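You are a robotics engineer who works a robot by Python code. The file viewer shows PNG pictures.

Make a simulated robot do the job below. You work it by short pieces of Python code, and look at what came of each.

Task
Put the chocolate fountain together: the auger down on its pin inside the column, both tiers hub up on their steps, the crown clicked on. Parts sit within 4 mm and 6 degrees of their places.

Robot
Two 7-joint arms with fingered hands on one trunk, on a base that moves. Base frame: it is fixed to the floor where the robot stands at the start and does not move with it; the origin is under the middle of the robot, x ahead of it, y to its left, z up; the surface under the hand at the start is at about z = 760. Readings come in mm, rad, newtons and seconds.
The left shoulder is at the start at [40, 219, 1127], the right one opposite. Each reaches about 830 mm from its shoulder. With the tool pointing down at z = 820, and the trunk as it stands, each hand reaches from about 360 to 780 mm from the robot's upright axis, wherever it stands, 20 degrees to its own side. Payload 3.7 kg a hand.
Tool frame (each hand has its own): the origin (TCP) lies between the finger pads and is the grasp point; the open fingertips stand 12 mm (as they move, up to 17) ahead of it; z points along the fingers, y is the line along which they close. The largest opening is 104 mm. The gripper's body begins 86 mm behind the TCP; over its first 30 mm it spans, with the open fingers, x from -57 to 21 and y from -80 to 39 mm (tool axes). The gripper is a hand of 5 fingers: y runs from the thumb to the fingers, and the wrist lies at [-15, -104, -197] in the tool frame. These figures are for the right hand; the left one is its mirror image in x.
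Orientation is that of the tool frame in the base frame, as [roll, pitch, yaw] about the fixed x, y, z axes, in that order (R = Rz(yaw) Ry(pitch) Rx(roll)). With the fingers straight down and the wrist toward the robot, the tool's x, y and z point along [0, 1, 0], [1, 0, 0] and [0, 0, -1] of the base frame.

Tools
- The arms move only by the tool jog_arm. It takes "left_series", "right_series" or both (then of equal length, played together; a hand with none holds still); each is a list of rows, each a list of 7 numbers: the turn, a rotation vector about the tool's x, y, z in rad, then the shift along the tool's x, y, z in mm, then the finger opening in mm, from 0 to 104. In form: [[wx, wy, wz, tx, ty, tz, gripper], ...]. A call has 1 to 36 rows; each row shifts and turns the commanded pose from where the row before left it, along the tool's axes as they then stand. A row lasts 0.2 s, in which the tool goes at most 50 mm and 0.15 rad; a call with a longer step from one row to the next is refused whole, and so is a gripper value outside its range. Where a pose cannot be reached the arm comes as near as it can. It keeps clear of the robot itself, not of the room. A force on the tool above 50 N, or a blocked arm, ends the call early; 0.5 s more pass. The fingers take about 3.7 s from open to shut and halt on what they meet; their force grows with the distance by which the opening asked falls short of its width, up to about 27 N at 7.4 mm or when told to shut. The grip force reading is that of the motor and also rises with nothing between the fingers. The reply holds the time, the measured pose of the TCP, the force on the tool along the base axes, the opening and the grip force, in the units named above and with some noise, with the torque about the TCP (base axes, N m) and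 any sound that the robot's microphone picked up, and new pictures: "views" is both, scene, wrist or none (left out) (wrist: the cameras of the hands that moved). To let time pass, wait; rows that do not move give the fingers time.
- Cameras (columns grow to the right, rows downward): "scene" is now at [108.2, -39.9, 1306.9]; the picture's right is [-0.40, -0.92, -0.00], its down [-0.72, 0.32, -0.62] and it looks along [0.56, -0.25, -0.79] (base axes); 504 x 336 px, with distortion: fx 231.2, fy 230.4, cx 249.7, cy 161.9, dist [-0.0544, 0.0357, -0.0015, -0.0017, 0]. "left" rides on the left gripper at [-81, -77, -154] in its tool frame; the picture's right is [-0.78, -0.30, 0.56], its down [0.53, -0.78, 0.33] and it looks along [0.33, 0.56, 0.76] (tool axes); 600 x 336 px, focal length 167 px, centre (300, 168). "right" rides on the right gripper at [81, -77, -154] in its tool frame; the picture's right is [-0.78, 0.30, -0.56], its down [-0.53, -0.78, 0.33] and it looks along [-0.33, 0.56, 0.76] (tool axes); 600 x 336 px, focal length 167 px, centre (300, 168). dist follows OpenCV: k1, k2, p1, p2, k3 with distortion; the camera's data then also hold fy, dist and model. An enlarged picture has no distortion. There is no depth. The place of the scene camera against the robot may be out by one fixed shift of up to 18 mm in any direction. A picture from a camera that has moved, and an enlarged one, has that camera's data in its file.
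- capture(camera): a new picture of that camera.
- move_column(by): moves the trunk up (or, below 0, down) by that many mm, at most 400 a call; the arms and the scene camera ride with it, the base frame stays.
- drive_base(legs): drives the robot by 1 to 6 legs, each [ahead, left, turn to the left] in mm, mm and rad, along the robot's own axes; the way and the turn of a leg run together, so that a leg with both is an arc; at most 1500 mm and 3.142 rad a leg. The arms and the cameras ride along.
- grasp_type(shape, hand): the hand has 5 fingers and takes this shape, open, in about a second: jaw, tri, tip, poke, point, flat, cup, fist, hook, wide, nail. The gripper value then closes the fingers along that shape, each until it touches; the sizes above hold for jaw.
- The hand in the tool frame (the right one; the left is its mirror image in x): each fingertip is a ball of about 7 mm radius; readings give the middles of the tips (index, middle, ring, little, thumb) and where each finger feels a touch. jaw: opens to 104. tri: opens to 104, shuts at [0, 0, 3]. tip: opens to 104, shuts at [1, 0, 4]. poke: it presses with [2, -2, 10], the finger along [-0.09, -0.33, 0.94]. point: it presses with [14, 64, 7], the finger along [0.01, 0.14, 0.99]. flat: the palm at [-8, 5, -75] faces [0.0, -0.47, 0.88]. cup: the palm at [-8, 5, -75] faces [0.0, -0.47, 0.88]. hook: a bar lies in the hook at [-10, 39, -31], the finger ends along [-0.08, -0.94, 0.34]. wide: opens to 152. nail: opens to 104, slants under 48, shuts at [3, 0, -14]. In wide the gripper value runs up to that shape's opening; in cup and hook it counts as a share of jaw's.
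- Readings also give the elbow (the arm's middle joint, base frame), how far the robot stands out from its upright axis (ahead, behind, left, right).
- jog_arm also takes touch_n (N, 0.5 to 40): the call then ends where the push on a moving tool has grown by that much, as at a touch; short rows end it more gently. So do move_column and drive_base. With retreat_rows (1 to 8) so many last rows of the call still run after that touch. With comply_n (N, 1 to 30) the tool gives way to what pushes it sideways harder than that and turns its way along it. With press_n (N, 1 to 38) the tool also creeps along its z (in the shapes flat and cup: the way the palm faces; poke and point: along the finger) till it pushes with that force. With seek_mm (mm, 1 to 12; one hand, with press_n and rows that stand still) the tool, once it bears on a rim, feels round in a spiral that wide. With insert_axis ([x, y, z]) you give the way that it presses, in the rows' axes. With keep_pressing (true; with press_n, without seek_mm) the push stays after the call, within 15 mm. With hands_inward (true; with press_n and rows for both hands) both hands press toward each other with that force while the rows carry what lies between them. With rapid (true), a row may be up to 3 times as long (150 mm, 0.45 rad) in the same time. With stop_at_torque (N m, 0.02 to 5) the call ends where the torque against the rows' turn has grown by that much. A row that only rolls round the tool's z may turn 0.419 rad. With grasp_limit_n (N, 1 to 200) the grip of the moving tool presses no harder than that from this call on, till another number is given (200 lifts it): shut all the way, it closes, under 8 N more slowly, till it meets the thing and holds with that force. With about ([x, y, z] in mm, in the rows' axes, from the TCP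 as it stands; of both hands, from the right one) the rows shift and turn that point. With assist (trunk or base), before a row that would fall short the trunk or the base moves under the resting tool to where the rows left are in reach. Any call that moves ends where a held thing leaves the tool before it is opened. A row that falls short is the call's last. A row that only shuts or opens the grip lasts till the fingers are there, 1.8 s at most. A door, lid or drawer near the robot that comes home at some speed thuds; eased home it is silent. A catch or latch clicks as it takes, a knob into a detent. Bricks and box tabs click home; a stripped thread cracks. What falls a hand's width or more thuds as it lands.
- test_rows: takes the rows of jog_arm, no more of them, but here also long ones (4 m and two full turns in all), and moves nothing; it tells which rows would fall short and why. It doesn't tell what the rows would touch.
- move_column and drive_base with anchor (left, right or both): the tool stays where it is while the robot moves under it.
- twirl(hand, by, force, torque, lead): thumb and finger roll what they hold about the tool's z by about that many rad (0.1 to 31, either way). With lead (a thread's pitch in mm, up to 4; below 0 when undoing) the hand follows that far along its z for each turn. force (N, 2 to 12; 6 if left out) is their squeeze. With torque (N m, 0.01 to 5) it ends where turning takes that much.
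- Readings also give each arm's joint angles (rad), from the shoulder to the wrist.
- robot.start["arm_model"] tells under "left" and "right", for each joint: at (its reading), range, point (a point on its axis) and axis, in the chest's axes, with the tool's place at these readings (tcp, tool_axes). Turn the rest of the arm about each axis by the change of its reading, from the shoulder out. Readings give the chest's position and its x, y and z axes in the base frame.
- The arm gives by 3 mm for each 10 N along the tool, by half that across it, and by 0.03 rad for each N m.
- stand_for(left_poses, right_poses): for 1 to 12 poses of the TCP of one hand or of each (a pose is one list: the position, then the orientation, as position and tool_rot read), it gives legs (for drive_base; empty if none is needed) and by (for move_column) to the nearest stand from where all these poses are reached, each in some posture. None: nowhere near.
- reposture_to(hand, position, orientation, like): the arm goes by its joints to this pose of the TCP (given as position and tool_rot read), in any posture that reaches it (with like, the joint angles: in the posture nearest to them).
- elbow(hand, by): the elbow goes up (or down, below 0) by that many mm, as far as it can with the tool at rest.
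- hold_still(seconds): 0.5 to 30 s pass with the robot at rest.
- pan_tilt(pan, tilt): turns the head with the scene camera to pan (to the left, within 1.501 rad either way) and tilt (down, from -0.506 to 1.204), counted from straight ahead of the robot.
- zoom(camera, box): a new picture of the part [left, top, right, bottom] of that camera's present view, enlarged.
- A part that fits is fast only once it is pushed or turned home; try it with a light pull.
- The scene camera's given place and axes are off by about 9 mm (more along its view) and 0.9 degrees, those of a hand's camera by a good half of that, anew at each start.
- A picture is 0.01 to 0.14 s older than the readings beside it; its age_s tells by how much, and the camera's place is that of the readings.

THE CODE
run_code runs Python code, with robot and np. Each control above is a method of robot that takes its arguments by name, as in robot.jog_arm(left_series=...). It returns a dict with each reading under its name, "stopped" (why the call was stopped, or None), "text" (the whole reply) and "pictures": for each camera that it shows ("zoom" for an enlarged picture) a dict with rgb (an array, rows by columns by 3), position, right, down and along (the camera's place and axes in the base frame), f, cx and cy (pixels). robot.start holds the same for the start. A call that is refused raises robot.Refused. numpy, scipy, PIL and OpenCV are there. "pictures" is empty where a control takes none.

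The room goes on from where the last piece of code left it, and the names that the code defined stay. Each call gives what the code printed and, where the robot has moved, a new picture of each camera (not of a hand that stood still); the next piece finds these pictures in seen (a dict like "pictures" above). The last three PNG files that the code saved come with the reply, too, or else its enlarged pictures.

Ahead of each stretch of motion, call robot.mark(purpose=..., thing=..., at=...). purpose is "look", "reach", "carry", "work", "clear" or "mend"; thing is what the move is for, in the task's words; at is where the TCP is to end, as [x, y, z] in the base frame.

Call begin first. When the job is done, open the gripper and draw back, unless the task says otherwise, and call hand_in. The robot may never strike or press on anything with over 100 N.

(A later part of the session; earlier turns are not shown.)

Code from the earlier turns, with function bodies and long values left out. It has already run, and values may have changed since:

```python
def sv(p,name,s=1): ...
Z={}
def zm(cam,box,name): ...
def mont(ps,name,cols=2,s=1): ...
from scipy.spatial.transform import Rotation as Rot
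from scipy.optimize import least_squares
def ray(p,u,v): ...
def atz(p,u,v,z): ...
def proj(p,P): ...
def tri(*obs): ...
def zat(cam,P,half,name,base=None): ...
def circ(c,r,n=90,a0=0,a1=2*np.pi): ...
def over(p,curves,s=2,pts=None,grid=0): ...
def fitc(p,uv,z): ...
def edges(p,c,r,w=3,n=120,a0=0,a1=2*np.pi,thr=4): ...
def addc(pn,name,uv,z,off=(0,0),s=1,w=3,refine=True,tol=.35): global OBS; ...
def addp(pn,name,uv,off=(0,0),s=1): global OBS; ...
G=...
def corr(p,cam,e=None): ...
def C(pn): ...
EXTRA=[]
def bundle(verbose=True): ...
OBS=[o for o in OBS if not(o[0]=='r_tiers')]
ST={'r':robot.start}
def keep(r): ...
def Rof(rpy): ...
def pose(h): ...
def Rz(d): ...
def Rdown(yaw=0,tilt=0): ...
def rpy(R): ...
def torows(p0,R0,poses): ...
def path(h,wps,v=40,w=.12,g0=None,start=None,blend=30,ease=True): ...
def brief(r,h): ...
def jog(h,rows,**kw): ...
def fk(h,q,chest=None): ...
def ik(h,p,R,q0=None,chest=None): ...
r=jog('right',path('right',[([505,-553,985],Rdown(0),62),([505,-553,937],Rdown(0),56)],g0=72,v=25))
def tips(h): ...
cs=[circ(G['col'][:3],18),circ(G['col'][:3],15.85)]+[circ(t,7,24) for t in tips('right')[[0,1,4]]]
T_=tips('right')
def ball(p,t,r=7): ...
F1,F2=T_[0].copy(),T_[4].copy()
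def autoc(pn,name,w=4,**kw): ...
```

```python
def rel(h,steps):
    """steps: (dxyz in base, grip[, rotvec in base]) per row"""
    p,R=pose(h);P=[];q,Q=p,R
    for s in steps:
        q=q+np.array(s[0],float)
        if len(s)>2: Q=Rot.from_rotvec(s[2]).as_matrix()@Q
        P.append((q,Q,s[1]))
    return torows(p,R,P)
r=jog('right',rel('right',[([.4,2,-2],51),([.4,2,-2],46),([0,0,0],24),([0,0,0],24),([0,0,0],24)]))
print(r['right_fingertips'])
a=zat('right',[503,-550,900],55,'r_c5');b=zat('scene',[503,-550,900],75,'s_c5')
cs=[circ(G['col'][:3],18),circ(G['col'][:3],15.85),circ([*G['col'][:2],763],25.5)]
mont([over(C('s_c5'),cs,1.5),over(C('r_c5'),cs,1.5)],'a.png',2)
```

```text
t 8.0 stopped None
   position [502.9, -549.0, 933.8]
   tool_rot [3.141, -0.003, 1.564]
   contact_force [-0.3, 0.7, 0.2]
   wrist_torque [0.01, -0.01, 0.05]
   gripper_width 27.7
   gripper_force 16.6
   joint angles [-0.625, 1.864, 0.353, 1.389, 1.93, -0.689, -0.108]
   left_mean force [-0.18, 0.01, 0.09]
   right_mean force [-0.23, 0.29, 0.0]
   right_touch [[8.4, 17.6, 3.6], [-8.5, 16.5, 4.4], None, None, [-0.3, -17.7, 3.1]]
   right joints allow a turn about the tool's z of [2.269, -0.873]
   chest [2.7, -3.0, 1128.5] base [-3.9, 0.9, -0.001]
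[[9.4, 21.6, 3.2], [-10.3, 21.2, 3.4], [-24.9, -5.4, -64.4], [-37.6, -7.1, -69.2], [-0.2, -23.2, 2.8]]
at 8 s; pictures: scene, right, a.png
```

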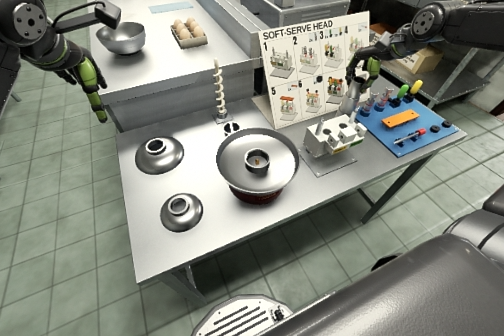

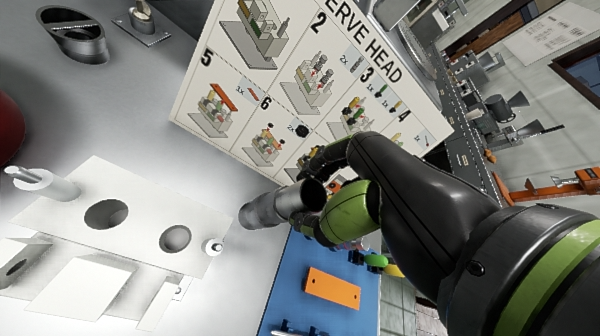

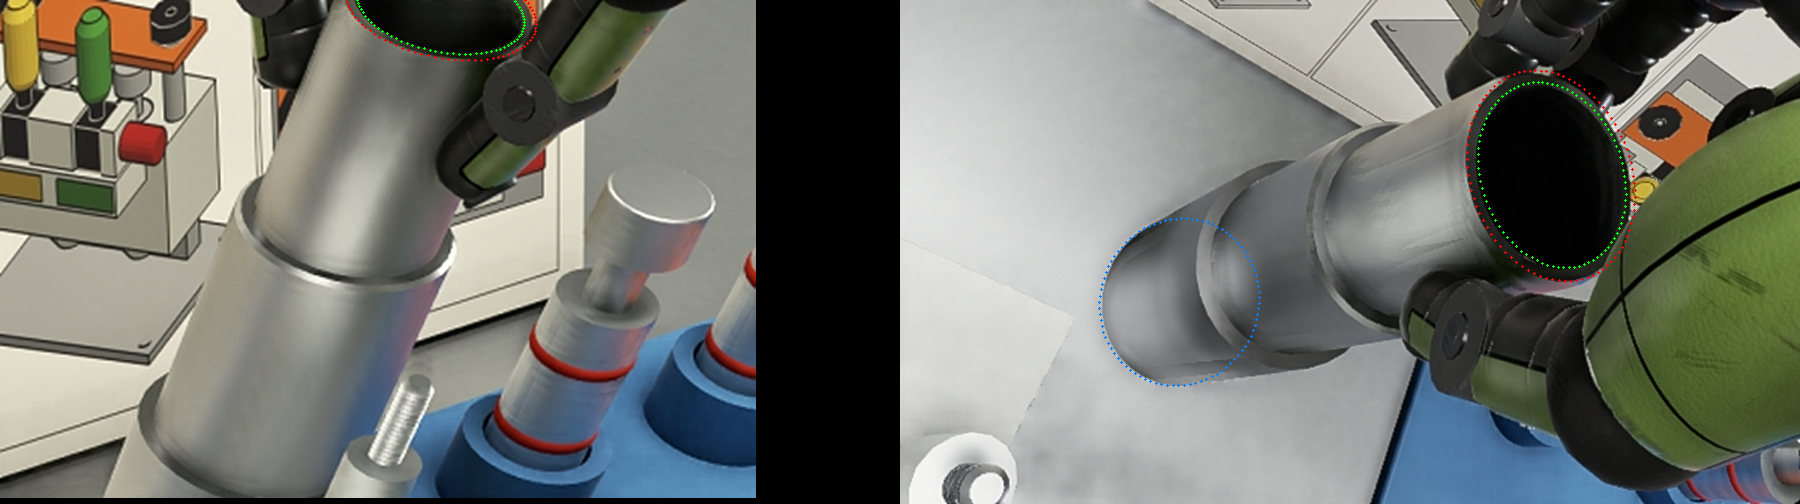

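```python
print('post',tri((C('s_c1'),437/1.6,358/1.6),(C('r_c1'),(1175-960)/1.6,394/1.6)))
for z in (860,870,880,890):
    print(z,fitc(C('s_base'),np.array([(136,210),(598,215),(367,41),(360,402)])/1.5,z)[:2],fitc(C('r_base'),np.array([(142,210),(637,230),(370,24),(400,415)])/1.3,z)[:2])
rows=path('right',[([502.9,-549,1125],Rdown(0),20),([424.7,-199.2,1125],Rdown(0),20),([424.7,-199.2,1058],Rdown(0),20)],v=35,blend=45)
print(len(rows),robot.test_rows(right_series=rows)['text'])
```

```text
post (array([ 431.68, -494.28,  929.75]), [0.2, 0.2])
860 (array([ 433.18, -205.49,  860.  ]), np.float64(105.98417629308817)) (array([ 429.85, -197.77,  860.  ]), np.float64(108.13753593529123))
870 (array([ 425.81, -201.58,  870.  ]), np.float64(103.62308881872104)) (array([ 425.73, -199.23,  870.  ]), np.float64(104.94589724445544))
880 (array([ 418.44, -197.67,  880.  ]), np.float64(101.26201519546841)) (array([ 421.61, -200.68,  880.  ]), np.float64(101.75420255629803))
890 (array([ 411.08, -193.76,  890.  ]), np.float64(98.90095538921733)) (array([ 417.49, -202.14,  890.  ]), np.float64(98.56246128747806))
20 every row is in reach
right fingertips at the last pose, as now bent (base frame): [[447.0, -190.0, 1053.0], [446.0, -209.0, 1053.0], [419.0, -223.0, 1121.0], [418.0, -235.0, 1126.0], [402.0, -199.0, 1054.0]]
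at 8 s; pictures: scene
```

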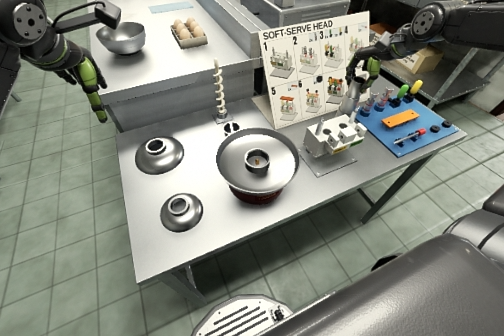

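```python
robot.mark(purpose='carry',thing='column',at=[425,-199,1016])
rows=path('right',[([502.9,-549,1130],Rdown(0),20),([478,-330,1130],Rdown(0),20),([424.7,-199.2,1100],Rdown(0),20),([424.7,-199.2,1055],Rdown(0),20)],v=32,blend=40)
r=jog('right',rows)
a=zat('right',[425,-199,925],62,'r_c6');b=zat('scene',[425,-199,880],55,'s_c6')
p,R=pose('right')
cs=[circ(p+[0,0,18.7],18),circ(G['collar'][:3],G['collar'][3]),circ(p+[0,0,-172],25.5)]
mont([over(C('s_c6'),cs,1.5),over(C('r_c6'),cs,1.5)],'a.png',2)
```

```text
t 12.7 stopped None
   position [424.2, -196.3, 1052.4]
   tool_rot [-3.137, 0.005, 1.572]
   contact_force [0.6, 0.0, -3.5]
   wrist_torque [0.0, 0.0, 0.04]
   gripper_width 25.5
   gripper_force 20.7
   joint angles [-0.407, 2.361, 0.675, 2.232, 1.564, -0.956, 1.283]
   right_touch [[8.2, 17.1, 4.1], [-6.7, 17.1, 3.2], None, None, [0.2, -18.1, 3.3]]
   right joints allow a turn about the tool's z of [1.222, -2.793]
   chest [2.0, -1.2, 1127.0] base [-3.9, 0.9, -0.001]
at 13 s; pictures: scene, right, a.png
```

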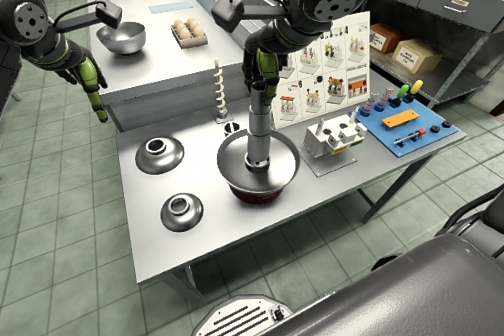

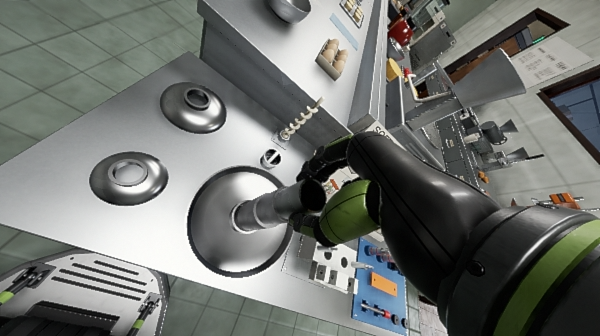

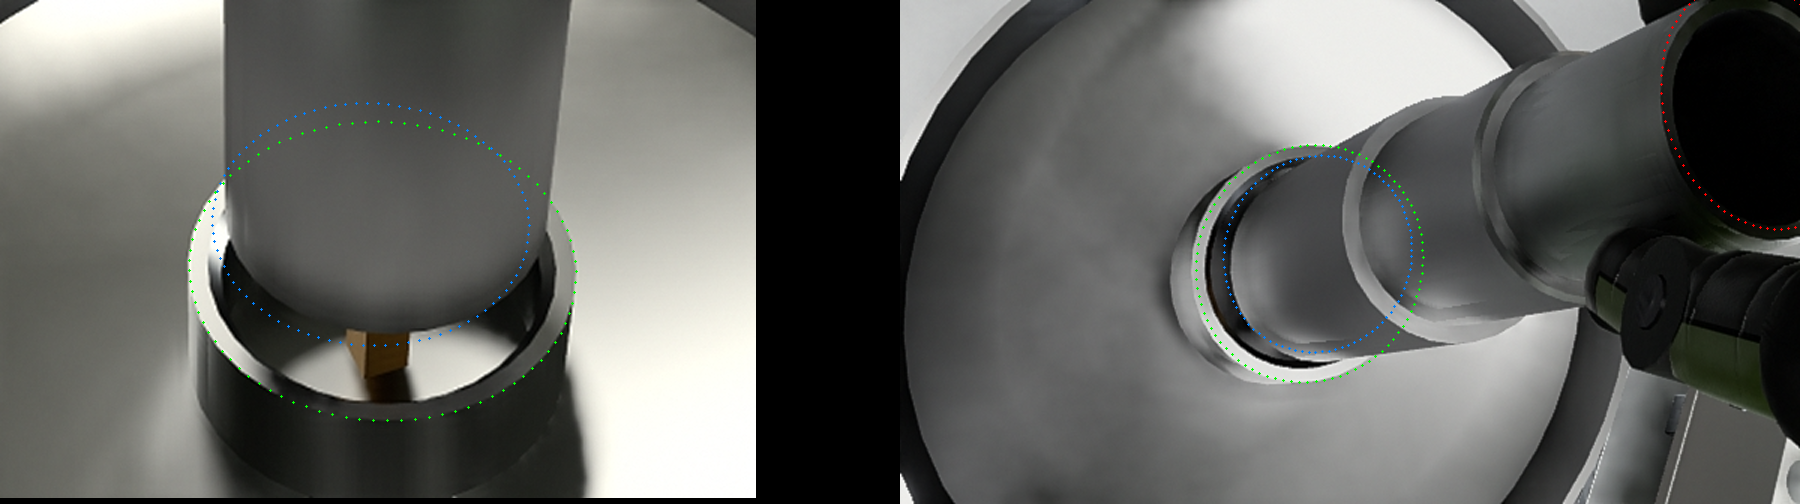

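```python
def fit3(obs,x0,r=None):
    def f(x):
        rr=x[3] if r is None else r
        return np.concatenate([np.linalg.norm(np.array([atz(p,u,v,x[2]) for u,v in uv])[:,:2]-x[:2],axis=1)-rr for p,uv in obs])
    s=least_squares(f,x0,loss='soft_l1',f_scale=.3);return s.x,round(float(np.abs(s.fun).mean()),2)
def U(uv,off=(0,0),s=1): return (np.array(uv,float)-off+.5)/s-.5
print('foot',fit3([(C('s_c6'),U([(232,250),(262,292),(348,330),(408,331),(480,311),(540,252)],s=1.5)),(C('r_c6'),U([(1230,260),(1243,210),(1245,318),(1285,352),(1330,361)],(900,0),1.5))],[425,-199,880,25.5]))
for n in ['s_c6','r_c6']:
    p=C(n);uv=edges(p,G['collar'][:3]+(np.array([0,1.2,0]) if n[0]=='r' else 0),G['collar'][3],2,60,1.7 if n[0]=='s' else 1.0,3.9);print(n,fitc(p,uv,G['collar'][2])[:2])
# floor of the socket and bore
print('floor',[(z,np.linalg.norm(np.array([atz(C('r_collar'),u-600,v,z) for u,v in [(797,170),(912,96),(1034,185),(840,113)]])[:,:2]-G['collar'][:2],axis=1)) for z in (838,841,844)])
print('bore',[(z,fitc(C('s_collar'),[(117,160),(386,160),(252,55),(180,72)],z)[:2]) for z in (862,864)])
p=C('r_collar');Q=np.array([atz(p,u-600,v,855) for u,v in [(921,152),(950,172),(928,194),(899,175)]]);print(Q,[np.degrees(np.arctan2(*(Q[(i+1)%4]-Q[i])[1::-1])) for i in range(4)],np.linalg.norm(Q[1]-Q[0]))
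```

```text
foot (array([ 423.43, -198.22,  884.53,   26.39]), 0.14)
s_c6 (array([ 424.97, -199.11,  867.03]), np.float64(31.921312843653805))
r_c6 (array([ 424.05, -198.01,  867.03]), np.float64(31.651442476575784))
floor [(838, array([26.17, 28.71, 27.81, 27.94])), (841, array([25.96, 27.33, 27.12, 26.96])), (844, array([25.81, 25.95, 26.48, 26.01]))]
bore [(862, (array([ 426.48, -200.26,  862.  ]), np.float64(26.42818477116115))), (864, (array([ 425.03, -199.5 ,  864.  ]), np.float64(26.309843041282267)))]
[[ 429.24 -195.57  855.  ]
 [ 428.45 -203.48  855.  ]
 [ 420.72 -202.75  855.  ]
 [ 421.34 -195.11  855.  ]] [np.float64(-95.76075269209164), np.float64(174.65155333441948), np.float64(85.38358470186878), np.float64(-3.384659394697006)] 7.943674839303088
at 13 s; pictures: none, as the robot has not moved
```

```python
robot.mark(purpose='carry',thing='column',at=[425.5,-197,1014])
r=jog('right',rel('right',[([.7,-.3,-5],20)]*2+[([0,0,-5],20)]*3+[([0,-.3,-4],20)]*3+[([0,0,-2],20)]*3),touch_n=8)
print(r['text'][:300])
a=zat('right',[425,-199,925],62,'r_c7');b=zat('scene',[425,-199,900],75,'s_c7')
mont([a,b],'a.png',2,1.5)
```

```text
t 15.2 stopped None
   position [427.7, -200.4, 1013.6]
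   tool_rot [-3.141, 0.004, 1.574]
   contact_force [-0.3, 0.9, 3.4]
   wrist_torque [0.0, 0.01, 0.0]
   gripper_width 25.7
   gripper_force 22.0
   joint angles [-0.485, 2.36, 0.62, 2.276, 1.396, -0.899, 1.4]
   right_touch [[7.6, 16.9, 4.6], [-7.1, 17.4, 3.5], None, None, [0.3, -18.7, 2.6]]
   right joints allow a turn about the tool's z of [1.222, -2.967]
   chest [2.4, -0.5, 1126.6] base [-3.9, 0.9, -0.001]
t: 15.2
left_position: [577.0, 87.2, 1019.4]
left_tool_rot: [-3.139, -0.002, 1.572]
left_contact_force: [-0.1, -0.8, 1.3]
left_wrist_torque: [-0.04, -0.04, 0.03]
left_gripper_width: 103.5
left_gripper_force: 0.2
left_shape: jaw
left_fingertips: [[-6.0, 57.9, 3.0], [10.7, 59.0, 3.9], [28.4, 60.8, 0.5
at 15 s; pictures: scene, right, a.png
```

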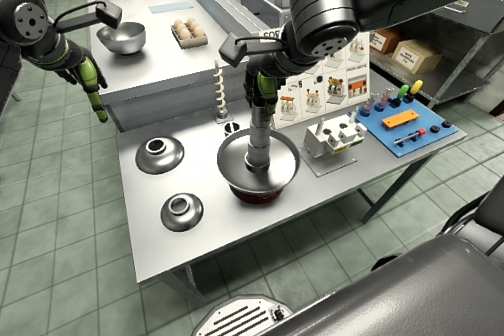

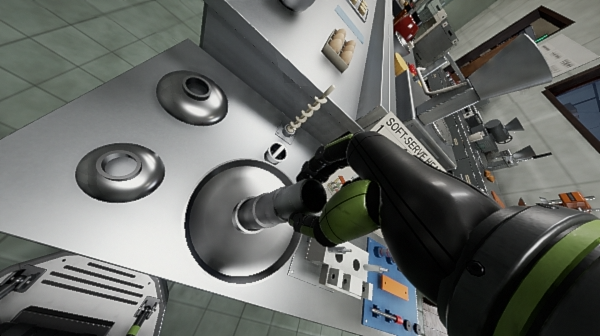

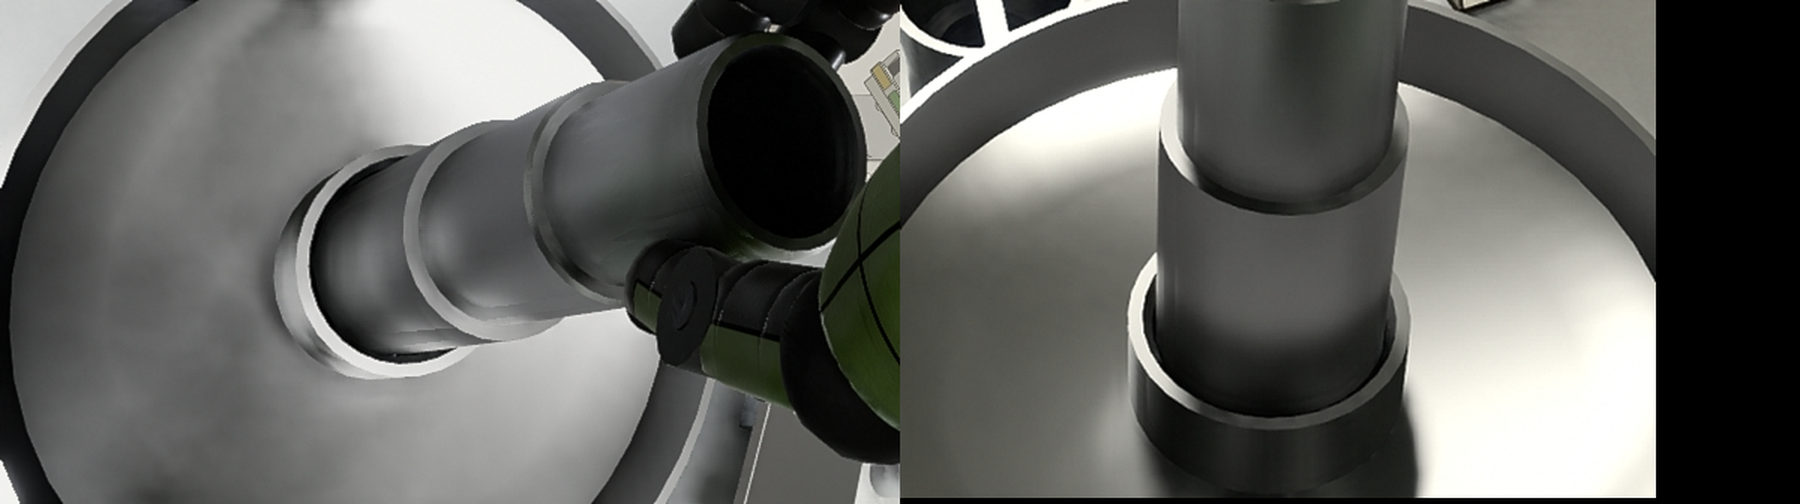

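```python
L=[zat('right',[719,-204,965],28,'r_at2'),zat('scene',[719,-204,965],28,'s_at2'),zat('right',[719,-204,790],45,'r_st3'),zat('scene',[719,-204,790],45,'s_st3')]
mont(L,'a.png',2,1.5)
p,R=pose('right')
for yaw in (-20,0,20,40):
    rows=path('right',[(p+[0,0,50],Rdown(0),56),([719,-204,1045],Rdown(yaw),45),([719,-204,972],Rdown(yaw),40)])
    print(yaw,len(rows),robot.test_rows(right_series=rows)['text'])
```

```text
-20 13 right hand would fall short: row 8, 9, 10, 11 (row 8: joint 1, 2 at its end (1 is at the shoulder); short by 10.0 mm and 0.017 rad; another posture of the arm reaches the last pose; with assist the robot looks for a place from which the rows are in reach)
right fingertips at the last pose, as now bent (base frame): [[741.0, -203.0, 965.0], [735.0, -220.0, 965.0], [706.0, -226.0, 1034.0], [700.0, -237.0, 1039.0], [695.0, -196.0, 966.0]]
0 13 right hand would fall short: row 9, 10, 11 (row 9: joint 1, 2 at its end (1 is at the shoulder); short by 29.0 mm and 0.0 rad; another posture of the arm reaches the last pose; with assist the robot looks for a place from which the rows are in reach)
right fingertips at the last pose, as now bent (base frame): [[739.0, -196.0, 965.0], [739.0, -214.0, 965.0], [714.0, -230.0, 1034.0], [712.0, -242.0, 1039.0], [694.0, -205.0, 966.0]]
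20 13 right hand would fall short: row 9, 10, 11 (row 9: joint 1, 2 at its end (1 is at the shoulder); short by 21.0 mm and 0.017 rad; another posture of the arm reaches the last pose; with assist the robot looks for a place from which the rows are in reach)
right fingertips at the last pose, as now bent (base frame): [[735.0, -189.0, 965.0], [741.0, -206.0, 965.0], [723.0, -229.0, 1034.0], [725.0, -241.0, 1039.0], [696.0, -213.0, 966.0]]
40 13 right hand would fall short: row 9, 10, 11 (row 9: joint 1, 2 at its end (1 is at the shoulder); short by 24.0 mm and 0.052 rad; another posture of the arm reaches the last pose; with assist the robot looks for a place from which the rows are in reach)
right fingertips at the last pose, as now bent (base frame): [[729.0, -184.0, 965.0], [740.0, -198.0, 965.0], [731.0, -226.0, 1034.0], [737.0, -236.0, 1039.0], [700.0, -220.0, 966.0]]
at 15 s; pictures: scene, a.png
```

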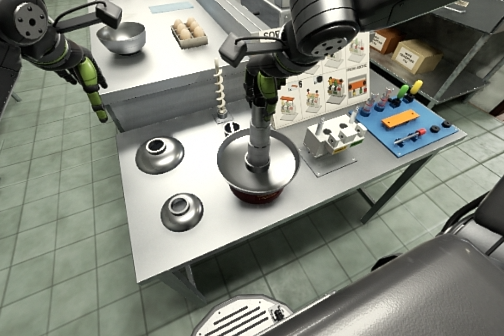

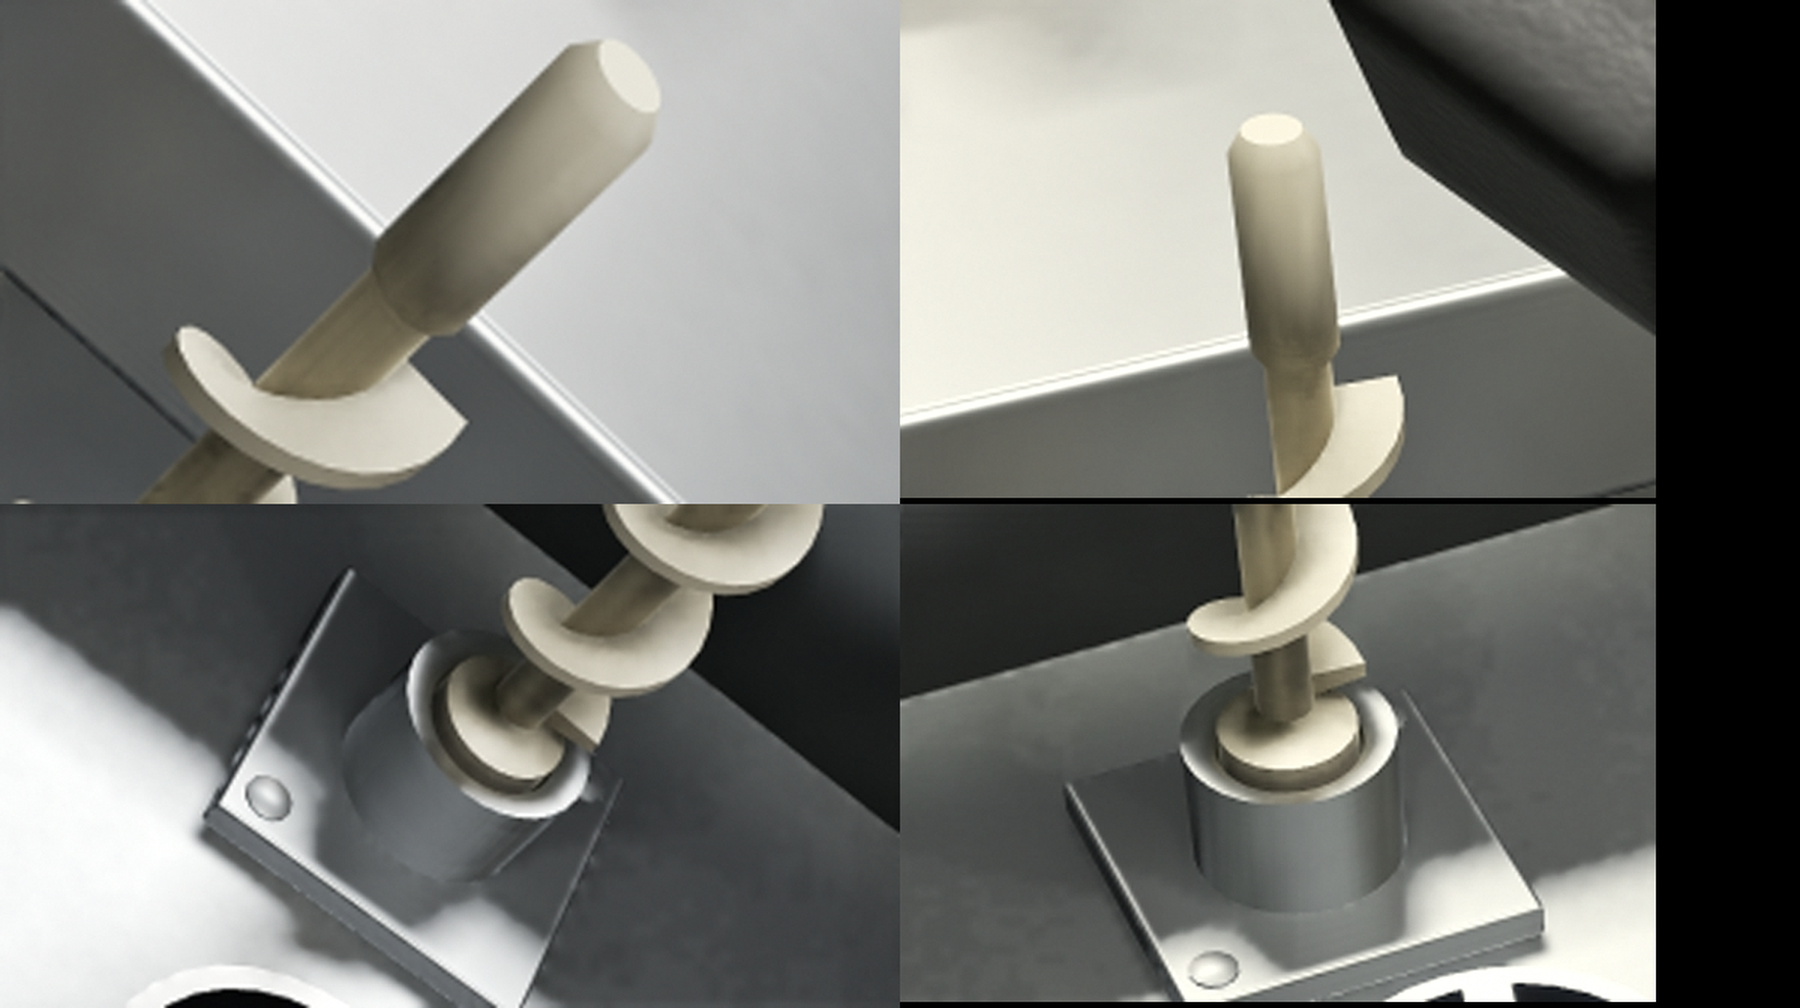

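```python
OBS=[o for o in OBS if o[3]!='augtop' and not(o[0]=='r_aug' and o[3]=='screw') and not(o[0]=='s_card' and o[3]=='cardBL')]
addp('r_at2','augtop',(630,75),s=1.5);addp('s_at2','augtop',(1272,129),(900,0),1.5);addp('r_aug','augtop',(495,463),(0,437),1.3)
addp('r_st3','screw',(268,797),(0,504),1.5);addp('s_st3','screw',(1213,968),(900,504),1.5)
addc('s_st3','aughub',[(1217,731),(1360,727),(1287,770),(1240,759),(1340,755)],795,(900,504),1.5,refine=False)
addc('r_st3','aughub',[(447,690),(478,656),(470,745),(528,779),(563,748)],795,(0,504),1.5,refine=False)
addc('r_stand2','aughub',[(271,450),(300,486),(352,503),(380,492),(288,433)],795,(0,336),refine=False)
addc('l_stand','aughub',[(1411,125),(1455,152),(1510,135),(1543,93),(1525,71)],795,(1200,0),refine=False)
G['aughub']=[719,-204,795,10]
zat('right',G['crown'][:3],40,'r_crown4');autoc('r_crown4','crown_in',8)
zat('right',G['far'][:3],40,'r_far2');autoc('r_far2','far_in',8)
zat('right',G['near'][:3],40,'r_near2');autoc('r_near2','near_in',8)
bundle()
print('flight top end',tri((C('r_at2'),467/1.5,422/1.5),(C('s_at2'),(1396-900)/1.5,376/1.5)))
print('flight low end',tri((C('r_st3'),598/1.5,(743-504)/1.5),(C('s_st3'),(1365-900)/1.5,(661-504)/1.5),(C('r_stand2'),383,485-336)))
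print('knob low',tri((C('r_at2'),415/1.5,283/1.5),(C('s_at2'),(1295-900)/1.5,340/1.5)),'dia',92/1.5*np.linalg.norm(G['augtop']-C('s_at2')['position'])/Z['s_at2']['f'])
qn=np.array(ST['r']['right_joint angles'])
for yaw in (0,20,40):
    q=np.array([1.5,.5,-1,1,1,-1.3,0])
    for p in ([719,-204,1100],[719,-204,972],[719,-204,1030],[570,-202,1200],[425,-199,1260],[425,-199,1050]):
        q,e,el=ik('right',np.array(p),Rdown(yaw),q);print(yaw,p,q,round(e,1),el)
```

```text
s_st3 aughub [ 717.63 -203.94  795.  ] 11.07 5
r_st3 aughub [ 726.06 -205.72  795.  ] 11.08 5
r_stand2 aughub [ 725.16 -201.72  795.  ] 11.08 5
l_stand aughub [ 721.45 -207.16  795.  ] 10.89 5
r_crown4 crown_in [ 620.69 -203.1   803.75] 25.84 109
r_far2 far_in [638.49  34.86 807.4 ] 23.59 120
r_near2 near_in [416.82  18.55 801.79] 19.91 115
aughub [ 719.6  -205.04  790.63   11.04] [1.54 1.61 1.76 0.1 ]
augtop [ 716.25 -203.66  981.14] [3.48 1.74 2.39]
card [ 773.57 -341.97  764.15] [1.86 1.87 2.12]
cardBL [ 581.61 -346.26  769.03] [1.68 1.67 2.29]
cardTL [ 728.48 -342.14 1027.32] [4.36 2.25 2.42]
col [ 502.58 -551.06  952.23   17.91] [1.48 1.57 1.68 0.16]
col_in [ 502.84 -550.91  952.23   15.85] [1.47 1.57 1.68 0.1 ]
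collar [ 424.01 -199.54  866.08   31.8 ] [1.55 1.57 1.82 0.12]
crown [ 613.43 -201.63  802.66   28.9 ] [1.52 1.59 1.74 0.08]
crown_in [ 613.39 -201.65  802.69   25.29] [1.52 1.59 1.73 0.06]
f1 [ 537.71 -547.62  935.68] [1.47 1.66 1.93]
f2 [ 466.49 -555.07  934.49] [1.41 1.48 1.55]
far [631.03  31.56 806.29  28.1 ] [1.61 1.59 1.86 0.09]
far_in [631.08  31.64 806.13  23.03] [1.6  1.59 1.86 0.08]
far_rim [632.03  31.7  760.83  75.65] [2.05 1.74 2.46 0.58]
mscrew [ 922.64 -552.13  976.78] [2.59 1.85 2.01]
near [414.31  16.31 800.76  24.66] [1.54 1.57 1.81 0.09]
near_in [413.89  16.12 801.28  19.53] [1.54 1.58 1.83 0.09]
near_rim [413.97  16.32 761.68  54.9 ] [1.72 1.67 2.76 0.43]
pin [ 424.06 -199.64  858.02] [1.82 1.64 2.55]
screw [ 696.41 -182.28  766.83] [1.57 1.63 1.81]
ss1 [ 371.28 -372.78  768.82] [1.77 2.01 3.17]
ss2 [ 471.29 -371.04  769.67] [2.4  2.17 3.69]
{'s': array([-6.35,  6.29, -7.49,  3.57, 10.73, -2.16]), 'r': array([-4.48,  2.06,  4.67, -5.09, -1.32, -1.51]), 'l': array([ 0.11,  3.33, -0.5 , -2.61, -2.99,  1.41])} 33.24979416222643
[('s_aug', 'card', 0.99), ('s_tiers', 'far_rim', 0.6), ('s_card', 'cardTL', 0.55), ('r_card', 'mscrew', 0.51), ('r_aug', 'augtop', 0.84)]
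flight top end (array([ 721.77, -218.68,  942.09]), [0.2, 0.2])
flight low end (array([ 720.59, -218.76,  797.33]), [0.2, 0.2, 0.3])
knob low (array([ 712.88, -202.76,  954.73]), [0.3, 0.3]) dia 12.90438960568142
0 [719, -204, 1100] [ 1.76  0.24 -1.18  0.54  1.11 -1.33  0.27] 0.0 [ 346.   -276.37 1193.61]
0 [719, -204, 972] [ 1.52  0.38 -1.24  0.82  1.06 -1.17  0.44] 0.0 [ 342.59 -316.9  1118.3 ]
0 [719, -204, 1030] [ 1.64  0.35 -1.26  0.75  1.13 -1.24  0.39] 0.0 [ 344.58 -307.36 1153.42]
0 [570, -202, 1200] [ 2.1   0.64 -1.51  1.34  1.49 -1.54  0.7 ] 0.0 [ 270.02 -390.59 1263.96]
0 [425, -199, 1260] [ 2.42  0.8  -1.55  1.7   1.74 -1.72  0.92] 0.0 [ 195.8  -431.44 1304.67]
0 [425, -199, 1050] [ 1.99  1.03 -1.59  2.23  1.35 -1.47  1.21] 0.0 [ 205.13 -479.86 1201.12]
20 [719, -204, 1100] [ 1.79  0.16 -0.98  0.25  1.19 -1.3  -0.29] 0.3 [ 346.84 -252.27 1205.48]
20 [719, -204, 972] [ 1.49  0.36 -1.08  0.69  1.21 -1.15 -0.09] 0.0 [ 343.97 -311.77 1112.14]
20 [719, -204, 1030] [ 1.62  0.32 -1.12  0.6   1.28 -1.22 -0.12] 0.0 [ 346.69 -300.79 1150.17]
20 [570, -202, 1200] [ 2.02  0.67 -1.39  1.28  1.6  -1.49  0.31] 0.0 [ 274.17 -399.08 1244.57]
20 [425, -199, 1260] [ 2.31  0.86 -1.42  1.66  1.82 -1.65  0.56] 0.0 [ 202.92 -444.41 1280.57]
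20 [425, -199, 1050] [ 1.85  1.12 -1.44  2.19  1.45 -1.33  0.77] 0.0 [ 190.18 -494.8  1172.96]
40 [719, -204, 1100] [ 1.8   0.15 -0.84  0.13  1.26 -1.36 -0.72] 18.6 [ 345.28 -250.66 1211.99]
40 [719, -204, 972] [ 1.58  0.16 -0.82  0.17  1.27 -1.22 -0.79] 1.3 [ 355.76 -255.53 1145.29]
40 [719, -204, 1030] [ 1.69  0.15 -0.81  0.14  1.25 -1.29 -0.76] 6.6 [ 352.66 -251.98 1177.6 ]
40 [570, -202, 1200] [ 1.95  0.64 -1.28  1.14  1.73 -1.53 -0.11] 0.0 [ 284.9  -392.76 1231.57]
40 [425, -199, 1260] [ 2.22  0.87 -1.34  1.57  1.95 -1.62  0.2 ] 0.0 [ 212.84 -447.43 1264.39]
40 [425, -199, 1050] [ 1.74  1.15 -1.34  2.09  1.65 -1.25  0.29] 0.0 [ 185.25 -499.58 1156.78]
at 15 s; pictures: 104_zoom.png, 106_zoom.png, 108_zoom.png
```

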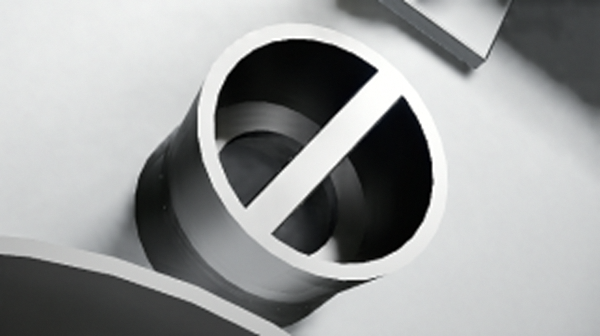

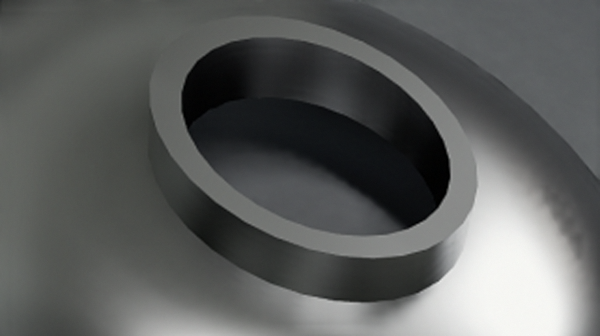

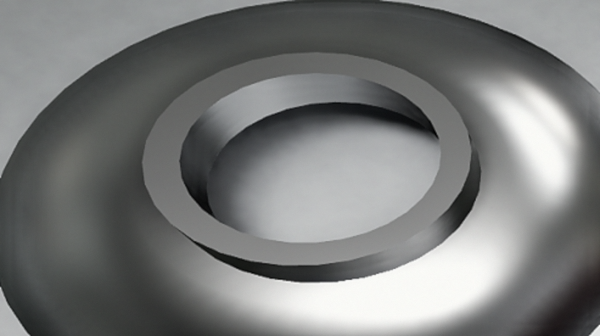

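```python
qa,e,_=ik('right',np.array([435,-200,1110]),Rdown(0),qn);print(qa,e)
for tgt,seed in [([715,-204,1100],[1.76,0.24,-1.18,0.54,1.11,-1.33,0.27]),([715,-204,1050],[1.76,0.24,-1.18,0.54,1.11,-1.33,0.27]),([715,-204,1100],[2.1,0.24,-2.2,0.54,2.11,-1.33,0.27]),([600,-204,1130],[2.0,0.6,-1.5,1.3,1.4,-1.4,0.7])]:
    qb,e,_=ik('right',np.array(tgt),Rdown(0),np.array(seed));print(tgt,qb,e)
    for s in np.linspace(0,1,9):
        a,B,pts=fk('right',qa+s*(qb-qa));print('   ',a,B[:,2],pts[3])
```

```text
[-0.5   2.27  0.94  2.09  1.67 -1.18  1.12] 0.011496467348623373
[715, -204, 1100] [ 1.77  0.28 -1.26  0.6   1.18 -1.32  0.31] 0.010506314782525967
    [ 435.   -200.01 1110.  ] [ 0.  0. -1.] [ 154.8  -450.02 1312.29]
    [ 468.33 -348.2  1164.87] [ 0.17  0.12 -0.98] [  87.97 -498.04 1270.19]
    [ 466.53 -476.23 1155.17] [ 0.28  0.25 -0.93] [  54.31 -527.23 1199.76]
    [ 475.74 -543.03 1088.89] [ 0.31  0.41 -0.86] [  63.84 -534.99 1122.53]
    [ 519.02 -532.42 1009.35] [ 0.25  0.54 -0.8 ] [ 113.65 -520.47 1062.38]
    [ 584.91 -458.58  960.12] [ 0.12  0.61 -0.78] [ 188.66 -484.76 1038.07]
    [ 647.53 -356.86  959.8 ] [-0.02  0.55 -0.83] [ 266.24 -430.76 1057.5 ]
    [ 691.72 -264.88 1006.74] [-0.08  0.34 -0.94] [ 323.36 -362.83 1115.49]
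    [ 714.99 -204.   1100.  ] [ 0.  0. -1.] [ 343.47 -286.22 1195.79]
[715, -204, 1050] [ 1.67  0.35 -1.27  0.75  1.15 -1.27  0.39] 0.002999696070707935
    [ 435.   -200.01 1110.  ] [ 0.  0. -1.] [ 154.8  -450.02 1312.29]
    [ 467.38 -341.9  1157.51] [ 0.16  0.11 -0.98] [  90.31 -496.72 1271.96]
    [ 467.44 -464.14 1146.39] [ 0.26  0.24 -0.94] [  55.89 -525.95 1204.75]
    [ 475.56 -530.02 1082.91] [ 0.29  0.38 -0.88] [  61.07 -535.22 1129.52]
    [ 513.63 -524.12 1004.2 ] [ 0.24  0.51 -0.83] [ 104.45 -523.62 1067.6 ]
    [ 574.16 -457.52  949.74] [ 0.12  0.57 -0.81] [ 173.87 -491.98 1036.66]
    [ 635.36 -360.89  938.95] [-0.01  0.52 -0.85] [ 250.01 -442.78 1045.63]
    [ 682.97 -268.98  972.53] [-0.07  0.32 -0.94] [ 311.99 -379.82 1092.35]
    [ 715. -204. 1050.] [ 0.  0. -1.] [ 343.29 -307.77 1164.58]
[715, -204, 1100] [ 1.85  0.29 -1.53  0.6   1.42 -1.24  0.33] 0.010915081962263068
    [ 435.   -200.01 1110.  ] [ 0.  0. -1.] [ 154.8  -450.02 1312.29]
    [ 465.57 -347.45 1155.57] [ 0.14  0.14 -0.98] [  87.02 -498.03 1270.52]
    [ 464.63 -468.36 1137.16] [ 0.24  0.31 -0.92] [  53.44 -527.26 1199.81]
    [ 477.23 -523.3  1066.72] [ 0.26  0.48 -0.84] [  64.27 -534.97 1122.79]
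    [ 522.36 -500.59  989.06] [ 0.19  0.62 -0.76] [ 115.94 -520.33 1064.36]
    [ 585.54 -420.38  944.66] [ 0.05  0.68 -0.73] [ 192.05 -484.64 1043.57]
    [ 643.31 -322.57  947.72] [-0.09  0.59 -0.8 ] [ 268.85 -431.07 1067.62]
    [ 686.66 -245.06  997.34] [-0.12  0.35 -0.93] [ 322.89 -364.2  1129.99]
    [ 714.99 -204.   1100.  ] [ 0.  0. -1.] [ 338.28 -289.34 1213.18]
[600, -204, 1130] [ 1.96  0.66 -1.53  1.38  1.39 -1.42  0.73] 0.004171491027818055
    [ 435.   -200.01 1110.  ] [ 0.  0. -1.] [ 154.8  -450.02 1312.29]
    [ 447.41 -320.79 1145.33] [ 0.1   0.08 -0.99] [  87.47 -490.83 1283.68]
    [ 440.25 -410.75 1140.3 ] [ 0.17  0.22 -0.96] [  48.18 -519.4  1228.15]
    [ 444.4  -450.87 1103.79] [ 0.19  0.37 -0.91] [  46.44 -533.74 1163.79]
    [ 472.23 -437.09 1062.88] [ 0.15  0.5  -0.85] [  81.21 -532.87 1111.2 ]
    [ 514.48 -381.35 1041.54] [ 0.06  0.55 -0.83] [ 141.06 -516.97 1087.59]
    [ 554.06 -307.19 1047.6 ] [-0.04  0.49 -0.87] [ 207.53 -487.36 1101.86]
    [ 582.06 -241.3  1077.28] [-0.07  0.3  -0.95] [ 260.52 -446.22 1152.38]
    [ 600. -204. 1130.] [ 0.  0. -1.] [ 283.83 -396.33 1227.94]
at 15 s; pictures: none, as the robot has not moved
```

```python
robot.mark(purpose='clear',thing='column',at=[450,-200,1122])
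p,R=pose('right')
rows=rel('right',[([-1.2,.5,0],22),([0,0,0],48)])
p1=p+[-1.2,.5,0]
rows+=path('right',[(p1+[0,0,55],Rdown(0),48),([450,-200,1122],Rdown(0),44)],start=(p1,R),v=30)
r=jog('right',rows)
robot.mark(purpose='reach',thing='auger',at=[718,-204,972])
for tgt in ([690,-204,1120],[650,-204,1150],[600,-204,1170]):
    qb,e,_=ik('right',np.array(tgt),Rdown(0),np.array([1.9,0.5,-1.4,1.0,1.3,-1.4,0.5]))
    try:
        r=keep(robot.reposture_to(hand='right',position=tgt,orientation=[float(x) for x in rpy(Rdown(0))],like=[float(x) for x in qb]));brief(r,'right');break
    except robot.Refused as ex: print(tgt,'refused',ex)
```

```text
t 18.0 stopped None
   position [447.3, -200.5, 1119.0]
   tool_rot [-3.138, 0.007, 1.574]
   contact_force [-0.3, -0.1, 0.0]
   wrist_torque [0.0, -0.02, 0.02]
   gripper_width 44.1
   gripper_force 0.1
   joint angles [-0.358, 2.4, 0.74, 2.03, 1.789, -1.033, 1.047]
   right joints allow a turn about the tool's z of [1.047, -2.443]
   chest [2.8, -0.8, 1126.6] base [-3.9, 0.9, -0.001]
t 22.6 stopped None
   position [690.7, -202.8, 1120.5]
   tool_rot [-3.137, -0.002, 1.57]
   contact_force [0.6, 0.4, 0.1]
   wrist_torque [0.0, -0.01, 0.02]
   gripper_width 44.1
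   gripper_force 0.1
   joint angles [1.836, 0.382, -1.368, 0.817, 1.274, -1.374, 0.429]
   chest [2.9, -1.4, 1126.2] base [-3.9, 0.9, -0.001]
at 23 s; pictures: scene, right
```

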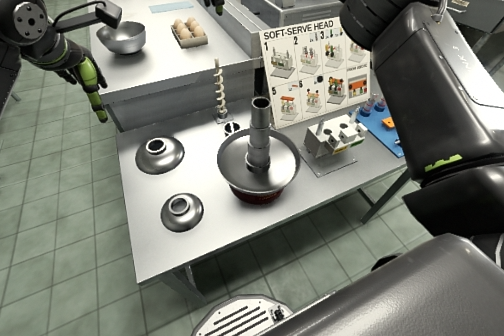

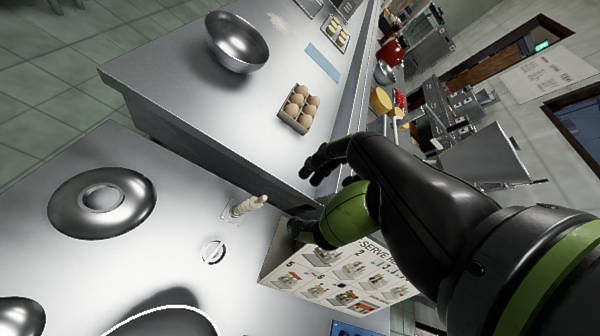

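```python
L=[zat('right',[719,-204,955],26,'r_at3'),zat('right',[719,-204,790],45,'r_st4'),zat('right',G['crown'][:3],40,'r_crown5'),zat('scene',[424,-199.5,1020],35,'s_top')]
zat('right',G['far'][:3],40,'r_far3')
mont(L,'a.png',2,1.5)
```

```text
at 23 s; pictures: a.png
```

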